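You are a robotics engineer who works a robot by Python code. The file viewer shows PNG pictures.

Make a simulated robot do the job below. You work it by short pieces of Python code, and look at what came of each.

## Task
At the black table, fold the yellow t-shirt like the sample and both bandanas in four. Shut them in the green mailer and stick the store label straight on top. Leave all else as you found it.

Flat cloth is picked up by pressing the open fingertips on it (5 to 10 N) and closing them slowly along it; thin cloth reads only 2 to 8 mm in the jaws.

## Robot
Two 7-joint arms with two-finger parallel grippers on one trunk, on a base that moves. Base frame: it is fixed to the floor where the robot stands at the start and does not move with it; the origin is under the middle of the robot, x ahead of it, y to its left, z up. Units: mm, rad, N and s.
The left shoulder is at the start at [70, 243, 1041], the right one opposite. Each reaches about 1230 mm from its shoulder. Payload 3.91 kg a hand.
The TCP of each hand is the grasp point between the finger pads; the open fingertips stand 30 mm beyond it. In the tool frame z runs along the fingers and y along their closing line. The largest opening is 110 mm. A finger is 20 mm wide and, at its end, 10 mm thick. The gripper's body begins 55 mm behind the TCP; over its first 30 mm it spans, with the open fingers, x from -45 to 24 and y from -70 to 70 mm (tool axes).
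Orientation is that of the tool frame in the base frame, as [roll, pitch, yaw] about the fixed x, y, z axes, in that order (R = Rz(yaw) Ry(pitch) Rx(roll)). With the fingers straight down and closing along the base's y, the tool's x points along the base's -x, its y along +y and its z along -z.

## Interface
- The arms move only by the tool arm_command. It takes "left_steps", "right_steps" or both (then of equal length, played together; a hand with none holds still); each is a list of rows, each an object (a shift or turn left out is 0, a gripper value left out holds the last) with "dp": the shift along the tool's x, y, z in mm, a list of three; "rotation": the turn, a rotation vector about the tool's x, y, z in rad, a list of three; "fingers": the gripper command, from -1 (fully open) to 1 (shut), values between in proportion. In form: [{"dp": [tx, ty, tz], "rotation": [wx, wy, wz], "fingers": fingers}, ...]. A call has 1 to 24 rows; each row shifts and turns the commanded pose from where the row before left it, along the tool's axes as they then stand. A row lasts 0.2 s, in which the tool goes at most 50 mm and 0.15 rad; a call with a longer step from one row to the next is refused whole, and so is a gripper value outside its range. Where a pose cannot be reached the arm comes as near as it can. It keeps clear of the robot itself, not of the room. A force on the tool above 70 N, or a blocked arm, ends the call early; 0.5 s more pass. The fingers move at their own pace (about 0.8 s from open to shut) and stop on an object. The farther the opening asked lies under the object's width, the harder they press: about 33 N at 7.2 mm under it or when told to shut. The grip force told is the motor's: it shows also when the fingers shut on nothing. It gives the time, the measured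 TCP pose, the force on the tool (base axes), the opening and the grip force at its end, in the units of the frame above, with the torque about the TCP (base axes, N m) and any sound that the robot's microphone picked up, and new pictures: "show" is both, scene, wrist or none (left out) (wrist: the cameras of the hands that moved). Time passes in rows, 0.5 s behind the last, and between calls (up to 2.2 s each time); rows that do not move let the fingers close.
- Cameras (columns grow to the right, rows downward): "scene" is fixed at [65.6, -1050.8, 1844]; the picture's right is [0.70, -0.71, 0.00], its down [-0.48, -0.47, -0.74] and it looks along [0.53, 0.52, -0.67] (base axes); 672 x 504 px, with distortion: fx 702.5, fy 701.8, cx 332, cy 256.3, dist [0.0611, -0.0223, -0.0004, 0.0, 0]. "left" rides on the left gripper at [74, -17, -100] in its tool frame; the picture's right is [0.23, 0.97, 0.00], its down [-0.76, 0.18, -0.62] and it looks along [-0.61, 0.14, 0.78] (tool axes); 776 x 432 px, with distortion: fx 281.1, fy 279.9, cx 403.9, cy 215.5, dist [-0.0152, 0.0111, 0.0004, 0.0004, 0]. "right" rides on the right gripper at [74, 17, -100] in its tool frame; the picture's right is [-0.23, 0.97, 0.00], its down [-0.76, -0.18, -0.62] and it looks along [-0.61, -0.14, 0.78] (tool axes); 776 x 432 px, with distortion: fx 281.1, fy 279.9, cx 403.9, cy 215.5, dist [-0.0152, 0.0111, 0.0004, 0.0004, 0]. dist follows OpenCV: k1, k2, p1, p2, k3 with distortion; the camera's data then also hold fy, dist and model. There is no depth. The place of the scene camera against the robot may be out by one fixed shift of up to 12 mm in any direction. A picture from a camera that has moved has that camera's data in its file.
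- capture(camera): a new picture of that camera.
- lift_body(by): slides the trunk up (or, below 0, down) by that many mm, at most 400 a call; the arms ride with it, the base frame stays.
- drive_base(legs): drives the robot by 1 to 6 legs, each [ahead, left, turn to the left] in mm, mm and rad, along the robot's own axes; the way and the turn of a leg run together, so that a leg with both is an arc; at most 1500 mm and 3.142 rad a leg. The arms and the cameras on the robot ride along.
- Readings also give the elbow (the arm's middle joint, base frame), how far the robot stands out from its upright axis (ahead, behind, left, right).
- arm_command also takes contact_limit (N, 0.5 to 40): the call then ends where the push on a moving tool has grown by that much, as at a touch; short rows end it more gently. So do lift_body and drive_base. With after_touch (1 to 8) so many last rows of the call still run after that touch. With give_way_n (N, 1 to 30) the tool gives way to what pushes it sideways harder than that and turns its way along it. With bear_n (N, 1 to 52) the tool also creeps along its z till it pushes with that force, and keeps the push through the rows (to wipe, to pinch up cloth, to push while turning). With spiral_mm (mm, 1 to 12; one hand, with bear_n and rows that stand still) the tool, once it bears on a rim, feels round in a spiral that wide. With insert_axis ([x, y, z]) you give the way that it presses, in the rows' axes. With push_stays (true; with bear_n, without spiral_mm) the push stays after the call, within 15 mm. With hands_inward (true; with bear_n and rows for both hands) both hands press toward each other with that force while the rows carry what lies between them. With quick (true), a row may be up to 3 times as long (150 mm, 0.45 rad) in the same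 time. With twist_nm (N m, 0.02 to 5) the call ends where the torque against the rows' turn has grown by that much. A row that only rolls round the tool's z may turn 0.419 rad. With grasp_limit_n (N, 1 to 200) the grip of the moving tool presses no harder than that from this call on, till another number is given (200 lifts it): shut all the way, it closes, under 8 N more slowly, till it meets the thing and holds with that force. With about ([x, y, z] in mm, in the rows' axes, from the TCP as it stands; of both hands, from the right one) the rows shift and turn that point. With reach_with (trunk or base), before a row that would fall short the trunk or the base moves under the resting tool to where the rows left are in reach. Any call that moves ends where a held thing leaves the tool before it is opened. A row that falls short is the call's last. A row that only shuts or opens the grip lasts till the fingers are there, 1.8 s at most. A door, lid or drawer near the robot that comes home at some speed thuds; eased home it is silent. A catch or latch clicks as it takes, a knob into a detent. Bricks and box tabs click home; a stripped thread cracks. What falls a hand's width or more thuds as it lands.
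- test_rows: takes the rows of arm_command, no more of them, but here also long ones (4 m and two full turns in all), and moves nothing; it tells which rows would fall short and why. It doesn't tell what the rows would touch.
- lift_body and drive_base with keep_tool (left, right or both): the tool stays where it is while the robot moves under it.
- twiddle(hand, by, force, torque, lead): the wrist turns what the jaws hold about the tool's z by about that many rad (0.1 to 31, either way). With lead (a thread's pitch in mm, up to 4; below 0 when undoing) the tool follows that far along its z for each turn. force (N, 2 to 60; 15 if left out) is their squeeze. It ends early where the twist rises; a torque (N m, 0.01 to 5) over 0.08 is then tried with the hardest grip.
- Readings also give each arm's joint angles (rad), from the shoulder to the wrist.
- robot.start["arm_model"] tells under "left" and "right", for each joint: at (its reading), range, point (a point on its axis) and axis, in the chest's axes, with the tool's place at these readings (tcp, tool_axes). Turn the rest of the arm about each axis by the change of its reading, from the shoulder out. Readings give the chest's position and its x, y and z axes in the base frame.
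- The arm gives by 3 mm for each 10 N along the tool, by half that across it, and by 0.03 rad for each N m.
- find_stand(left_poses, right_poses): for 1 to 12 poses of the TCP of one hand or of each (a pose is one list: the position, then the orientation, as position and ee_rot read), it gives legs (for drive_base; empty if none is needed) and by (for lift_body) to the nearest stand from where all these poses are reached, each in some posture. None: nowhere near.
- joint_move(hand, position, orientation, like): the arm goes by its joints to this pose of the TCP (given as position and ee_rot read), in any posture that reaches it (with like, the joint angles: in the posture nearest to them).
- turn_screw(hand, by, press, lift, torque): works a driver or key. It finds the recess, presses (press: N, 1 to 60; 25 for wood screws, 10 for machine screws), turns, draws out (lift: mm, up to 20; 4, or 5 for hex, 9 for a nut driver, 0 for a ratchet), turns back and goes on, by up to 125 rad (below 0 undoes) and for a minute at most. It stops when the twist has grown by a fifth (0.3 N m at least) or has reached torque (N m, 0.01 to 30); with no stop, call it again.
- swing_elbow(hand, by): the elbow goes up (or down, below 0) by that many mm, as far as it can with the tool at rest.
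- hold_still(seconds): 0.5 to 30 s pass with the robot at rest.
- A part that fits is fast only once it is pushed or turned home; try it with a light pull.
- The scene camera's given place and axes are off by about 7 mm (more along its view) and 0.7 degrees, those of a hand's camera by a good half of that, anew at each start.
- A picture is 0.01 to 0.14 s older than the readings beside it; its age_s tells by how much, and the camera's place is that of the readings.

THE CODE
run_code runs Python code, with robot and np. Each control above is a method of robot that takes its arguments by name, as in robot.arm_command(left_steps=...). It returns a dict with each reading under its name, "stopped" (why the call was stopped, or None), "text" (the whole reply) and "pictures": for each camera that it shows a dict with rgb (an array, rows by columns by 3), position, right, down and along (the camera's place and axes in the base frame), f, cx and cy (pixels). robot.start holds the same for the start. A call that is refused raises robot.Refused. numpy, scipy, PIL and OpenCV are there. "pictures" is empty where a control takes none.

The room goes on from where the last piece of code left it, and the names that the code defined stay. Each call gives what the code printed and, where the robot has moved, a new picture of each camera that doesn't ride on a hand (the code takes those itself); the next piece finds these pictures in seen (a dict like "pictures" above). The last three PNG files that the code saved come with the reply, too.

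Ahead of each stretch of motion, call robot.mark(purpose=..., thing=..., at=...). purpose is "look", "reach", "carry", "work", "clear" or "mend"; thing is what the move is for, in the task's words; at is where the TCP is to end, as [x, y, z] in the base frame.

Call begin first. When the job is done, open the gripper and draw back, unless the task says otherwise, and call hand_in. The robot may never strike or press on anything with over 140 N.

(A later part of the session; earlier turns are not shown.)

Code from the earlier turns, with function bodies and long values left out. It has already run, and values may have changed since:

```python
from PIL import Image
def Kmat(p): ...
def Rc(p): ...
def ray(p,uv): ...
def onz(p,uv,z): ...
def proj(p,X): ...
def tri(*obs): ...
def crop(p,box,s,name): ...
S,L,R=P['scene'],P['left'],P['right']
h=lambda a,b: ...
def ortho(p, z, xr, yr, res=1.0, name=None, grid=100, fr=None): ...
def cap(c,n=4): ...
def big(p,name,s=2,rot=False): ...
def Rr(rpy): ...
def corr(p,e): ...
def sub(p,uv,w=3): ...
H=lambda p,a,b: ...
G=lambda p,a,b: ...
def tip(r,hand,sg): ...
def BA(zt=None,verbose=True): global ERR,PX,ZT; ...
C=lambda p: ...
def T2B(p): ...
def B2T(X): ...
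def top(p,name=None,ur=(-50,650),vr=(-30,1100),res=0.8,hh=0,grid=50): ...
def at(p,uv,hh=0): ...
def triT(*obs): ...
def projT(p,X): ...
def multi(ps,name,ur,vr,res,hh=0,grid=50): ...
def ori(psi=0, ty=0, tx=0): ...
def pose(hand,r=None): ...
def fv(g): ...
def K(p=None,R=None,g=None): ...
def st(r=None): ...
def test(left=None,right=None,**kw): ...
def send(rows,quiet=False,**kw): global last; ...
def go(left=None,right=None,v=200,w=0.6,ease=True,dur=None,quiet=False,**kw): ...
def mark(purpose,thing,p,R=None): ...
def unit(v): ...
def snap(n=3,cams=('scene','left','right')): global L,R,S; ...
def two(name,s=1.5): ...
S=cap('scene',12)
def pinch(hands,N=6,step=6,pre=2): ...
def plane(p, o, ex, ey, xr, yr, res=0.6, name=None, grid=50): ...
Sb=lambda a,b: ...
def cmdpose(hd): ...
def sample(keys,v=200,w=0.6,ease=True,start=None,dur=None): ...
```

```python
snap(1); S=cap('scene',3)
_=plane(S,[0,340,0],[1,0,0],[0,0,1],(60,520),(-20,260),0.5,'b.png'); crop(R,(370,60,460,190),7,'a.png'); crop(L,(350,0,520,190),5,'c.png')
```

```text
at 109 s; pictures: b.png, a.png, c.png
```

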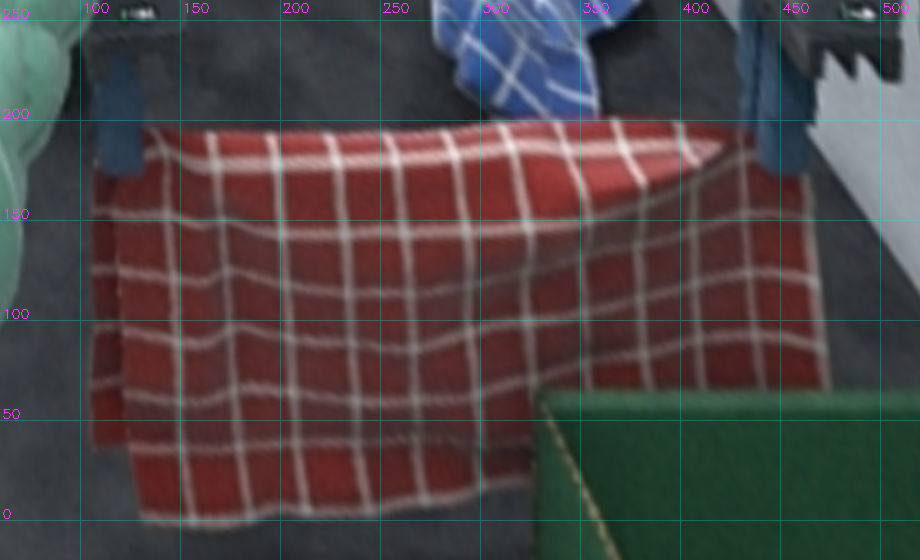

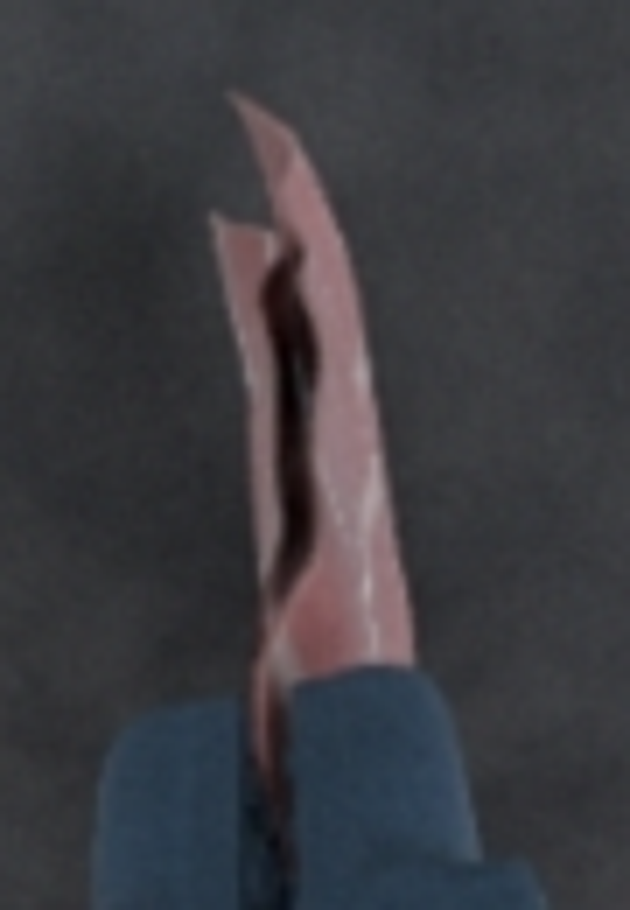

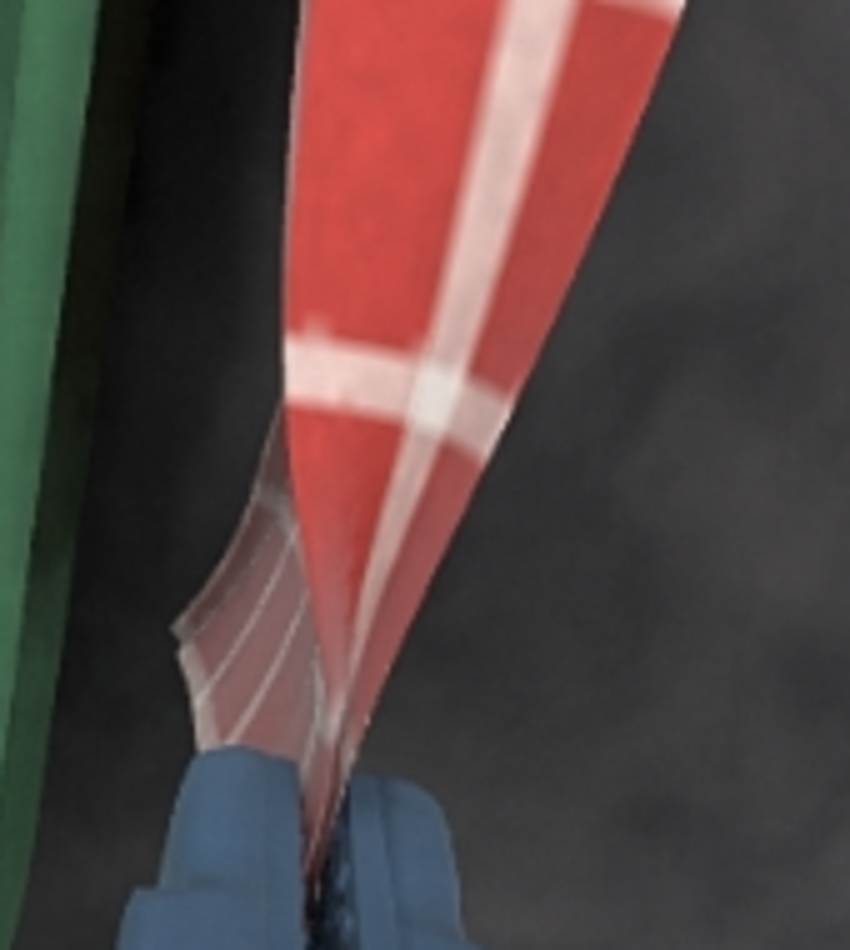

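```python
print('front',triT((S,projT(S,[131,340,0])),(R,(370+212/7,60+212/7))))
print('back',triT((S,projT(S,[107,340,40])),(R,(370+230/7,60+90/7))))
print('front2',triT((S,projT(S,[131,340,0])),(R,(370+230/7,60+90/7))))
print('back2',triT((S,projT(S,[107,340,40])),(R,(370+212/7,60+212/7))))
S=cap('scene',8); crop(S,(250,190,450,335),7,'a.png')
```

```text
front (array([129.1, 332.6,   8.2]), [0.1, 0.1])
back (array([106.6, 340.7,  39.2]), [0.6, 0.6])
front2 (array([123.4, 338.4,   0.1]), [7.3, 7.3])
back2 (array([111.3, 335.5,  46.9]), [5.8, 5.8])
at 109 s; pictures: a.png
```

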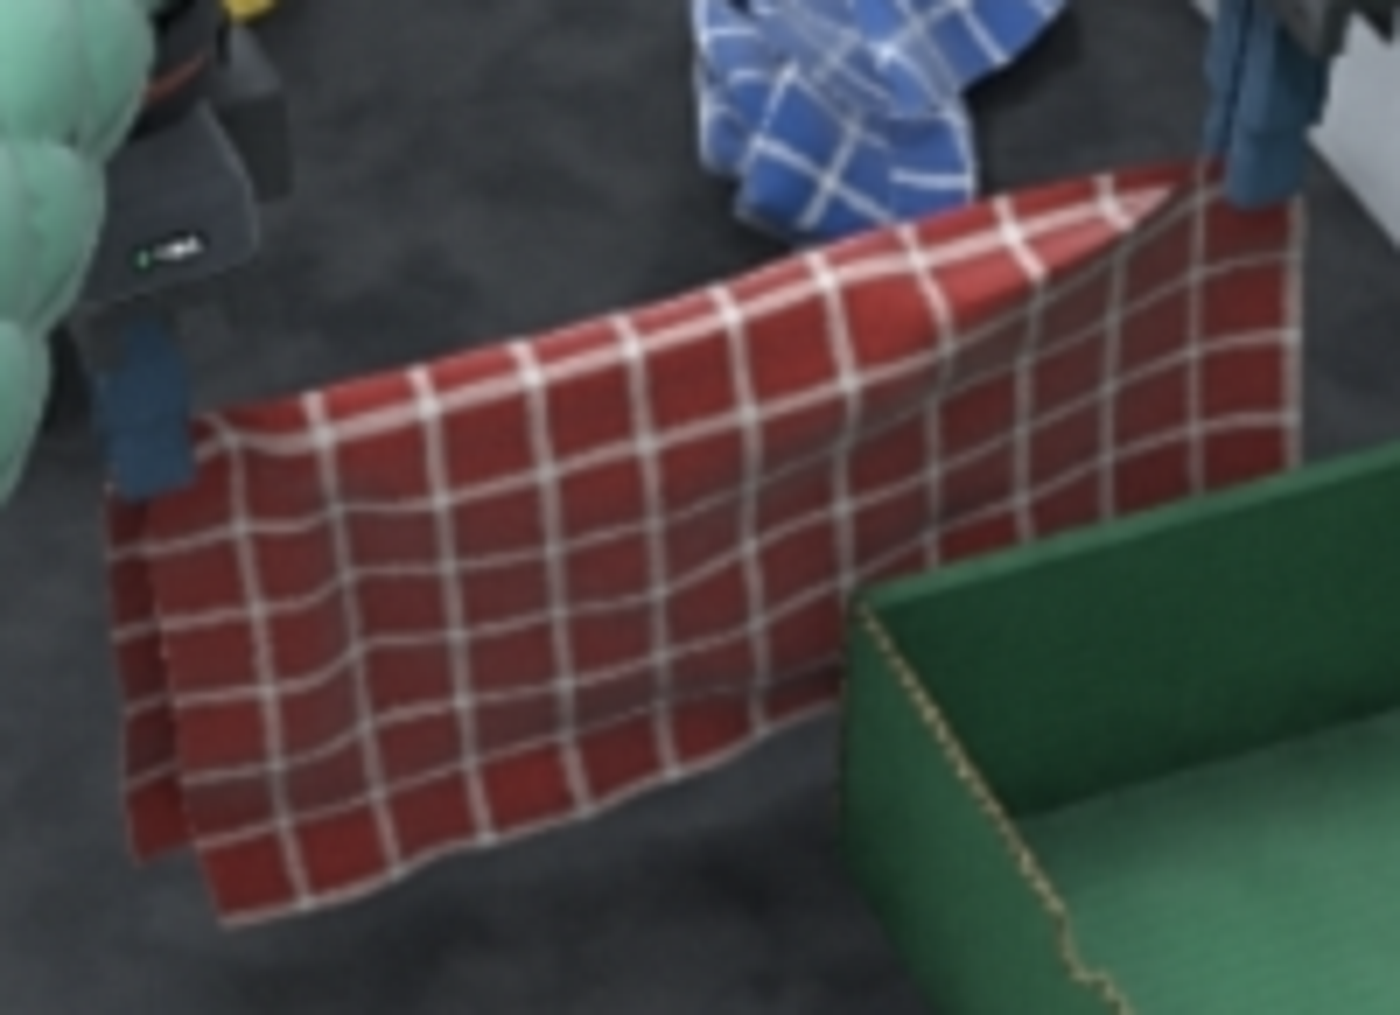

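```python
mark('work','red bandana, first fold',[120,356,22])
go(left=[K([446,500,192]),K([446,548,184]),K([446,525,157]),K([446,390,22])],right=[K([120,470,192]),K([120,518,184]),K([120,491,157]),K([120,356,22])],v=[130,70,70,110],quiet=True)
mark('clear','red bandana',[130,480,45])
go(left=[K([446,384,22],None,26),K([446,392,60],None,40),K([440,450,70],None,60)],right=[K([120,350,22],None,26),K([122,365,50],None,40),K([128,480,45],None,50)],v=120)
snap(2); two('a.png',1.3); multi([L,R,S],'b.png',(60,520),(280,600),0.55,1)
```

```text
l tip [439.9 449.3  69.8] z [-0.05 -0.   -1.  ] x [-1.   -0.    0.05] gap 58.3 gf 0.1 F [-0.1  0.3  0.1] elb [189. 884. 329.] j [1.75, 0.13, -1.73, 1.25, 1.82, -1.51, 1.12]
r tip [128.8 479.1  44.6] z [ 0.05 -0.01 -1.  ] x [-1.   -0.   -0.05] gap 48.6 gf 0.2 F [-0.1 -0.4  0.2] elb [ -1.  43. 484.] j [-0.91, 2.44, 0.92, 2.35, 1.75, -1.11, 1.44]
clock: 116.2 | left joints allow a turn about the tool's z of: [4.014, -1.92] | right joints allow a turn about the tool's z of: [1.571, -4.363] | stopped: None | chest z 1040.7
at 116 s; pictures: scene, a.png, b.png
```

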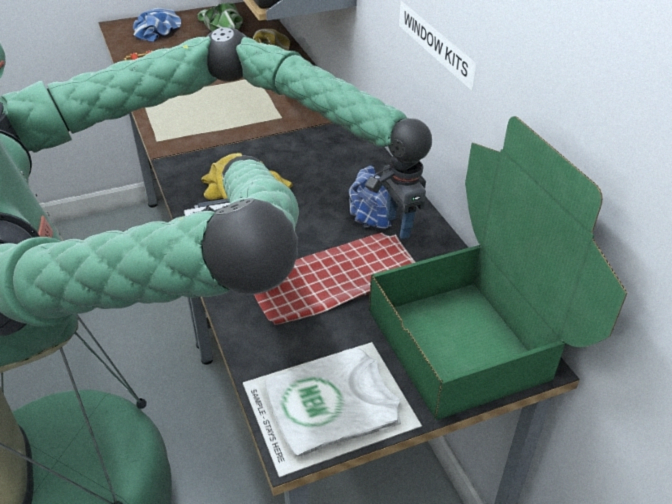

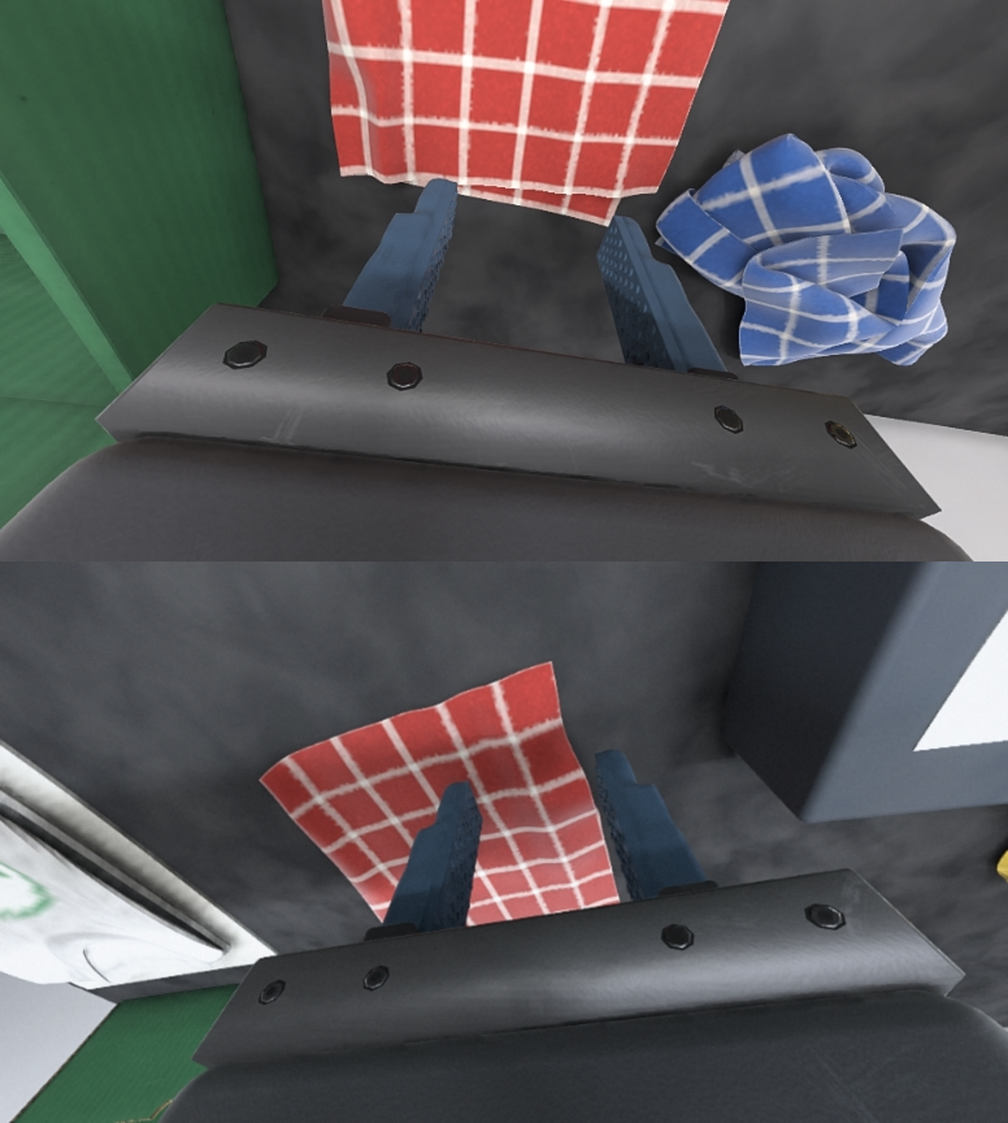

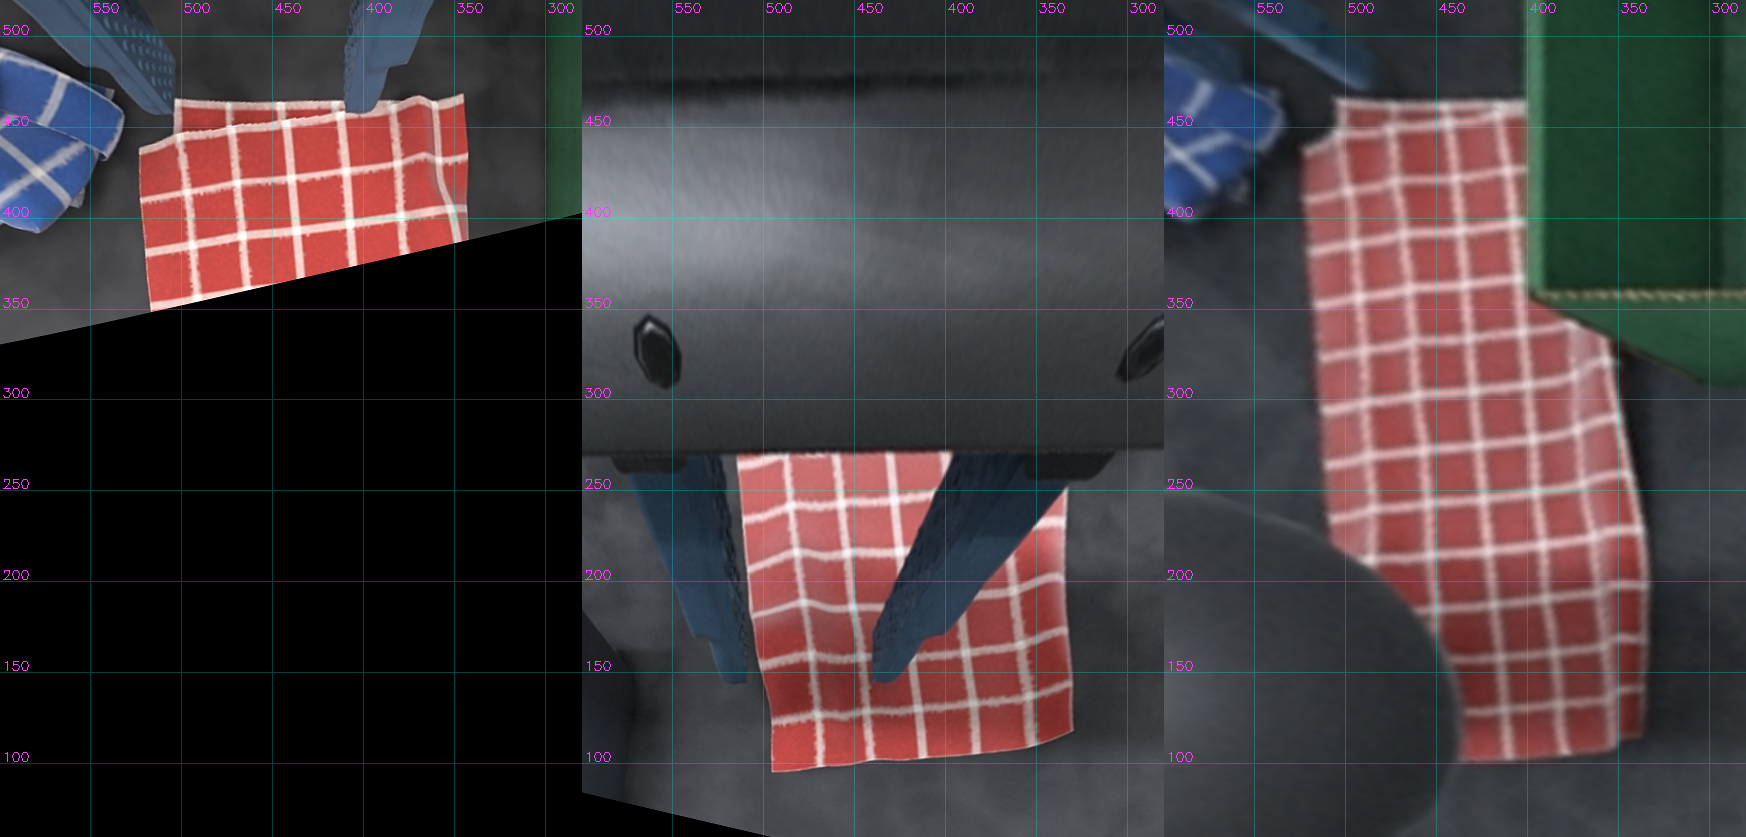

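```python
RL=ori(-87,-5); RR=ori(93,-5)
print(RL[:,2],RR[:,2])
kl=[K([330,500,70],ori(-50,-3),64),K([275,490,30],RL,64),K([275,490,0]),K([275,470,200]),K([290,222,230],ori(-90,-5)),K([335,222,160]),K([470,222,22])]
kr=[K([200,400,70],ori(50,-3),64),K([281,365,30],RR,64),K([281,365,0]),K([281,345,200]),K([290,97,230],ori(90,-5)),K([335,97,160]),K([470,97,22])]
_=test(left=kl[:3],right=kr[:3]); _=test(left=kl,right=kr)
```

```text
[ 0.00456138 -0.0870363  -0.9961947 ] [-0.00456138  0.0870363  -0.9961947 ]
16 rows: every row is in reach
40 rows: every row is in reach
at 116 s; pictures: scene
```

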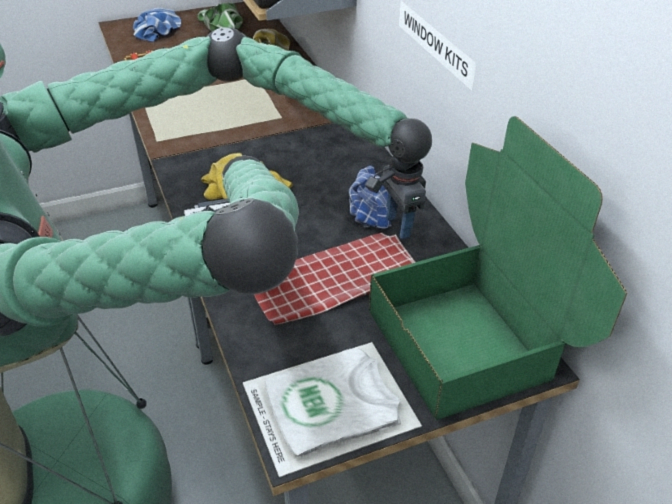

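```python
mark('reach','red bandana, second fold',[281,365,0])
go(left=[K([335,505,75],ori(-55,-3),64),K([275,490,32],RL,64)],right=[K([195,400,75],ori(55,-3),64),K([281,365,32],RR,64)],v=180,w=0.72)
snap(2); two('a.png',1.3); multi([L,R,S],'b.png',(60,520),(280,600),0.55,2)
```

```text
l tip [274.  491.1  32. ] z [ 0.01 -0.09 -1.  ] x [-0.05  0.99 -0.09] gap 64.3 gf 0.0 F [-0.3  0.3  0.3] elb [ 174. 1005.  299.] j [1.7, 0.35, -1.68, 1.82, 1.66, -1.39, -0.06]
r tip [280.1 364.8  33.7] z [-0.    0.09 -1.  ] x [ 0.05 -1.   -0.09] gap 63.6 gf 0.2 F [ 0.2 -0.1  0.8] elb [-29. -15. 431.] j [-0.98, 2.3, 0.86, 2.0, 1.88, -1.13, -0.68]
clock: 119.2 | left joints allow a turn about the tool's z of: [2.793, -3.142] | right joints allow a turn about the tool's z of: [3.84, -2.269] | stopped: None | chest z 1041.3
at 119 s; pictures: scene, a.png, b.png
```

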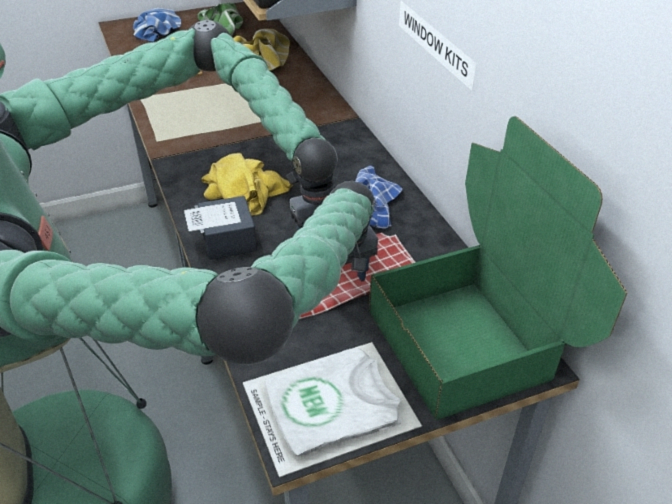

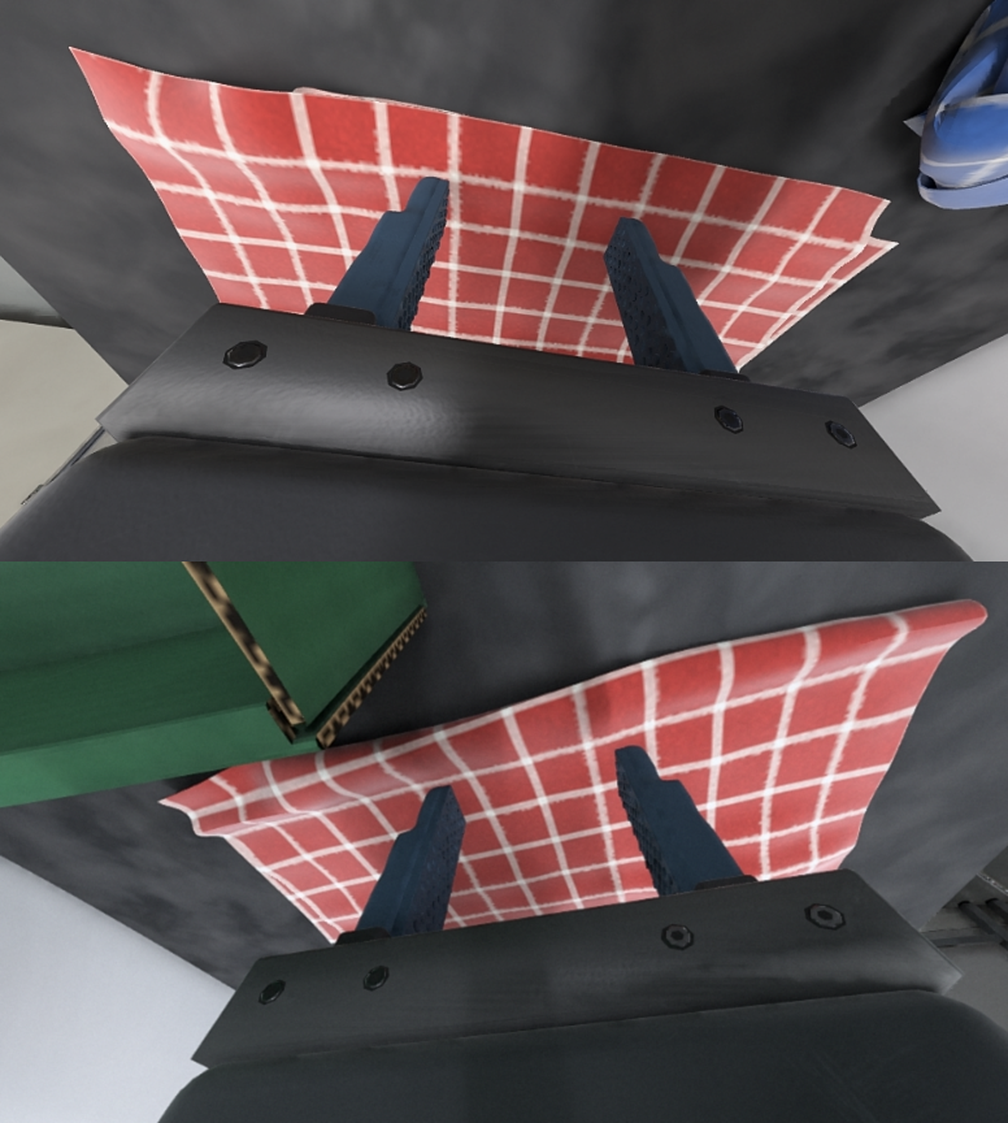

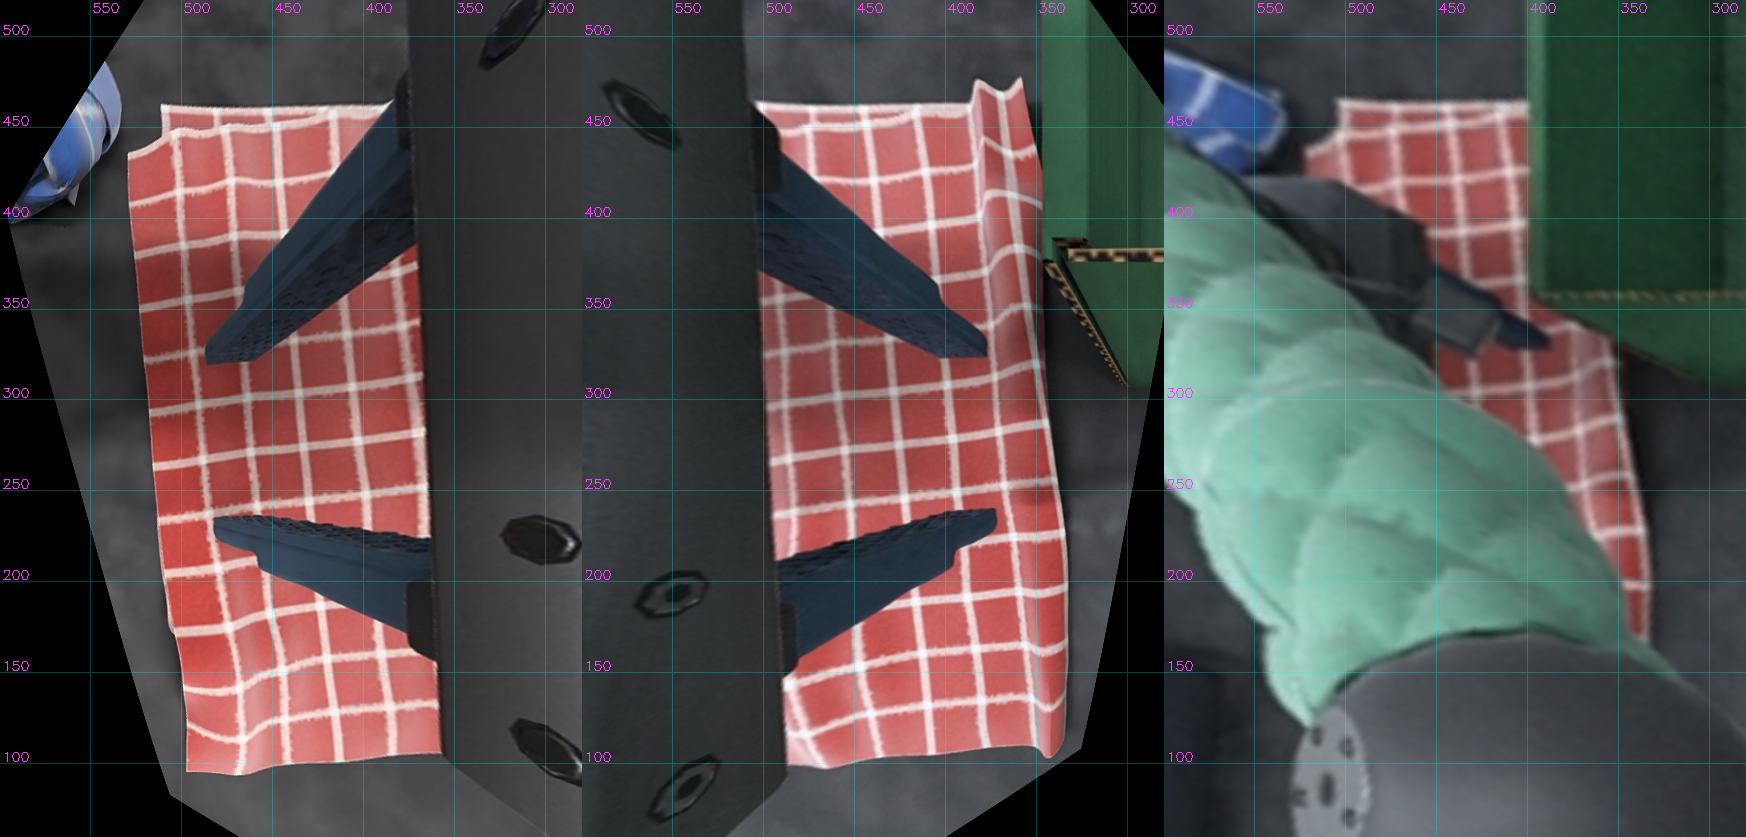

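```python
go(left=[K([275,490,4],RL)],right=[K([281,367,4],RR)],v=90,quiet=True)
pinch(['left','right'],N=9,pre=1,step=6)
snap(2); two('a.png',1.5); multi([L,R],'b.png',(60,520),(280,600),0.55,2)
```

```text
l tip [276.4 488.7  -1.7] z [ 0.   -0.08 -1.  ] x [-0.06  1.   -0.08] gap 10.8 gf 31.0 F [-1.2 -0.4  9.2] elb [178. 997. 279.] j [1.66, 0.34, -1.7, 1.8, 1.63, -1.38, -0.05]
r tip [281.1 368.3  -2.1] z [-0.    0.09 -1.  ] x [ 0.05 -1.   -0.09] gap 3.3 gf 4.8 F [-1.   0.7  9.2] elb [-15.   0. 436.] j [-0.98, 2.34, 0.78, 2.0, 1.87, -1.04, -0.68]
clock: 129.9 | left joints allow a turn about the tool's z of: [2.793, -2.967] | right joints allow a turn about the tool's z of: [3.84, -2.269] | stopped: None | chest z 1040.9
at 130 s; pictures: scene, a.png, b.png
```

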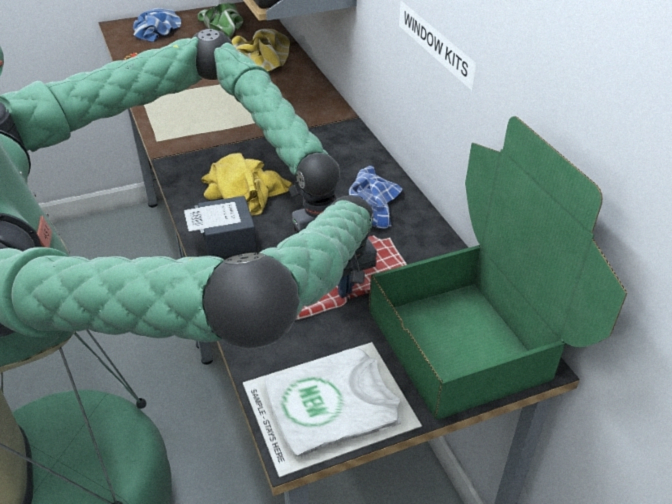

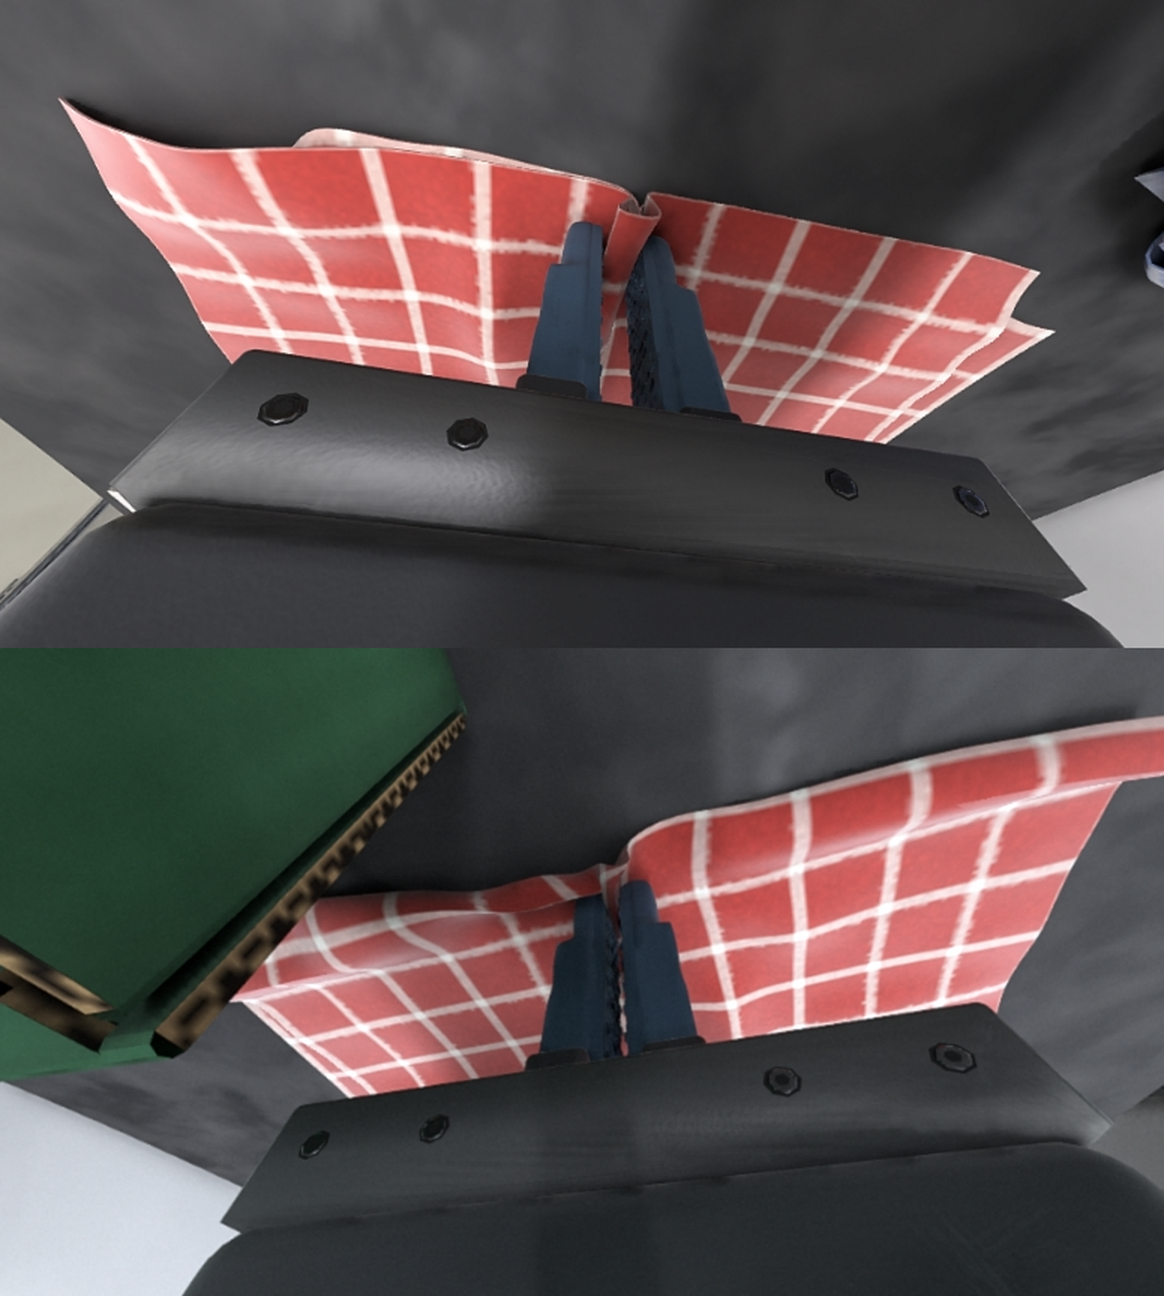

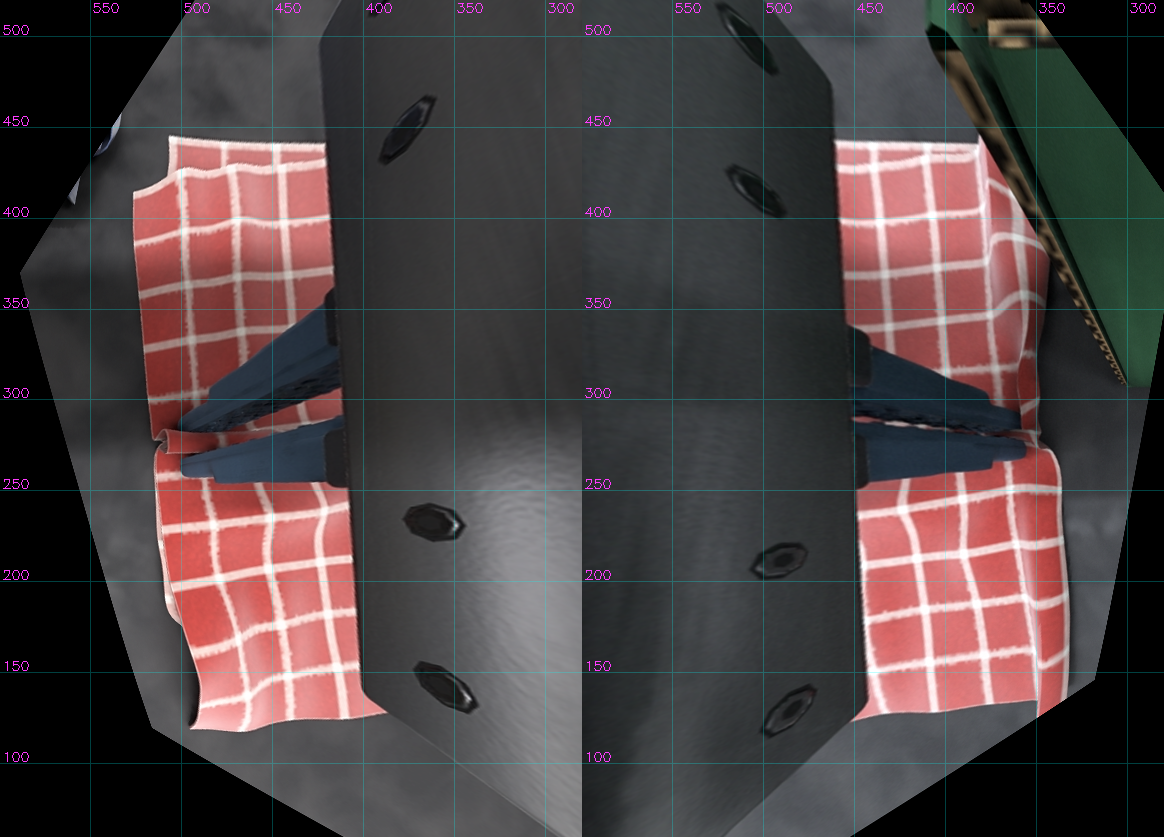

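```python
mark('work','red bandana, second fold',[278,355,200])
go(left=[K([276,489,30]),K([276,484,130]),K([276,474,205],ori(-90,-5))],right=[K([281,368,30]),K([280,363,130]),K([276,353,205],ori(90,-5))],v=[70,130,130])
robot.hold_still(seconds=0.5)
snap(1); S=cap('scene',3); two('a.png',1.5); crop(S,(250,130,450,335),5,'b.png')
```

```text
l tip [275.3 476.2 206. ] z [ 0.   -0.09 -1.  ] x [-0.    1.   -0.09] gap 10.7 gf 30.5 F [-0.1 -1.1 -0.4] elb [162. 987. 380.] j [1.84, 0.32, -1.53, 1.72, 1.85, -1.56, -0.13]
r tip [275.4 352.2 205.5] z [ 0.    0.09 -1.  ] x [ 0.   -1.   -0.09] gap 3.0 gf 4.0 F [0.1 1.5 0.2] elb [-86. -17. 502.] j [-0.74, 2.29, 0.88, 1.95, 2.11, -1.32, -0.73]
clock: 133.3 | left joints allow a turn about the tool's z of: [2.793, -3.665] | right joints allow a turn about the tool's z of: [4.014, -2.269] | stopped: None | chest z 1040.6
at 135 s; pictures: scene, a.png, b.png
```

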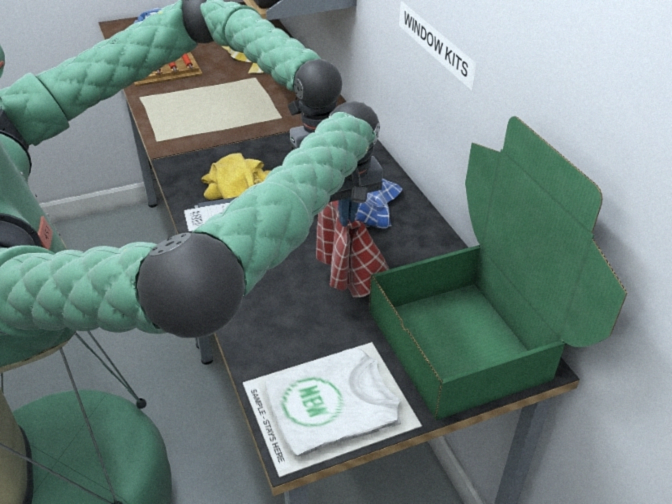

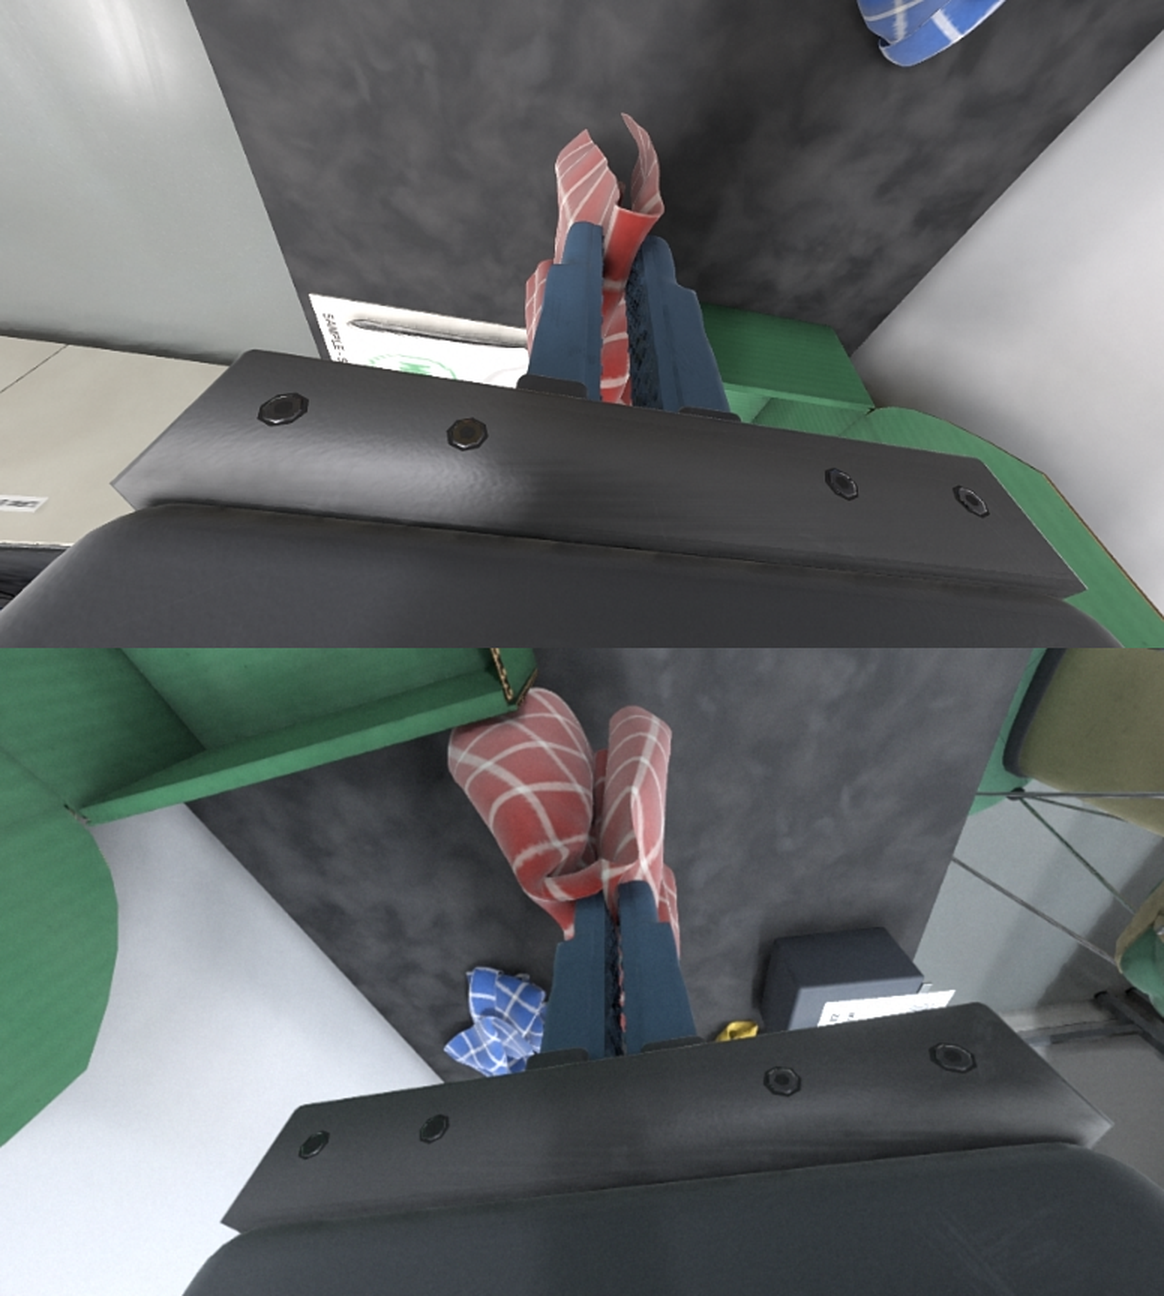

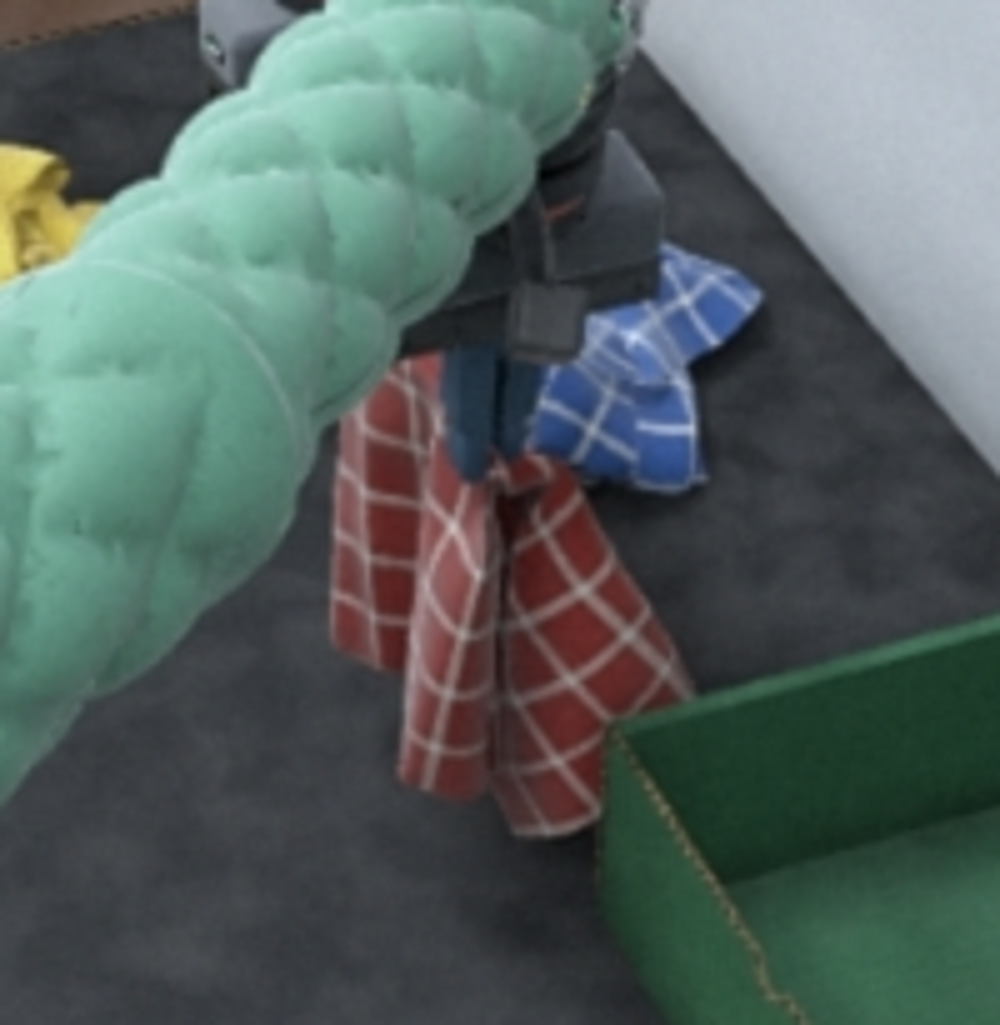

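```python
mark('mend','red bandana',[300,520,410])
RRh=np.array([[0,0,1],[0,-1,0],[1,0,0.]])  # placeholder, not used
kl=[K([278,478,215]),K([300,520,410],ori(-90,-5))]
kr=[K([276,350,212],None,40),K([230,250,290],ori(75,-40),90)]
_=test(left=kl,right=kr)
go(left=kl,right=kr,v=[100,160])
robot.hold_still(seconds=1.0)
snap(1); S=cap('scene',3); two('a.png',1.5); crop(S,(230,40,450,335),4,'b.png')
```

```text
9 rows: every row is in reach
l tip [299.7 520.  409.9] z [ 0.   -0.09 -1.  ] x [-0.    1.   -0.09] gap 10.7 gf 30.7 F [-0.   0.3 -0.1] elb [126. 989. 471.] j [2.02, 0.32, -1.42, 1.5, 2.01, -1.78, -0.27]
r tip [229.9 249.6 290.9] z [ 0.16  0.62 -0.77] x [-0.2  -0.74 -0.64] gap 89.5 gf 0.0 F [-0.4 -0.6  0.8] elb [-234. -139.  366.] j [-0.65, 1.85, 0.97, 1.97, 2.34, -1.22, -0.73]
clock: 137.4 | left joints allow a turn about the tool's z of: [2.793, -3.84] | right joints allow a turn about the tool's z of: [4.189, -2.269] | stopped: None | chest z 1040.5
at 141 s; pictures: scene, a.png, b.png
```

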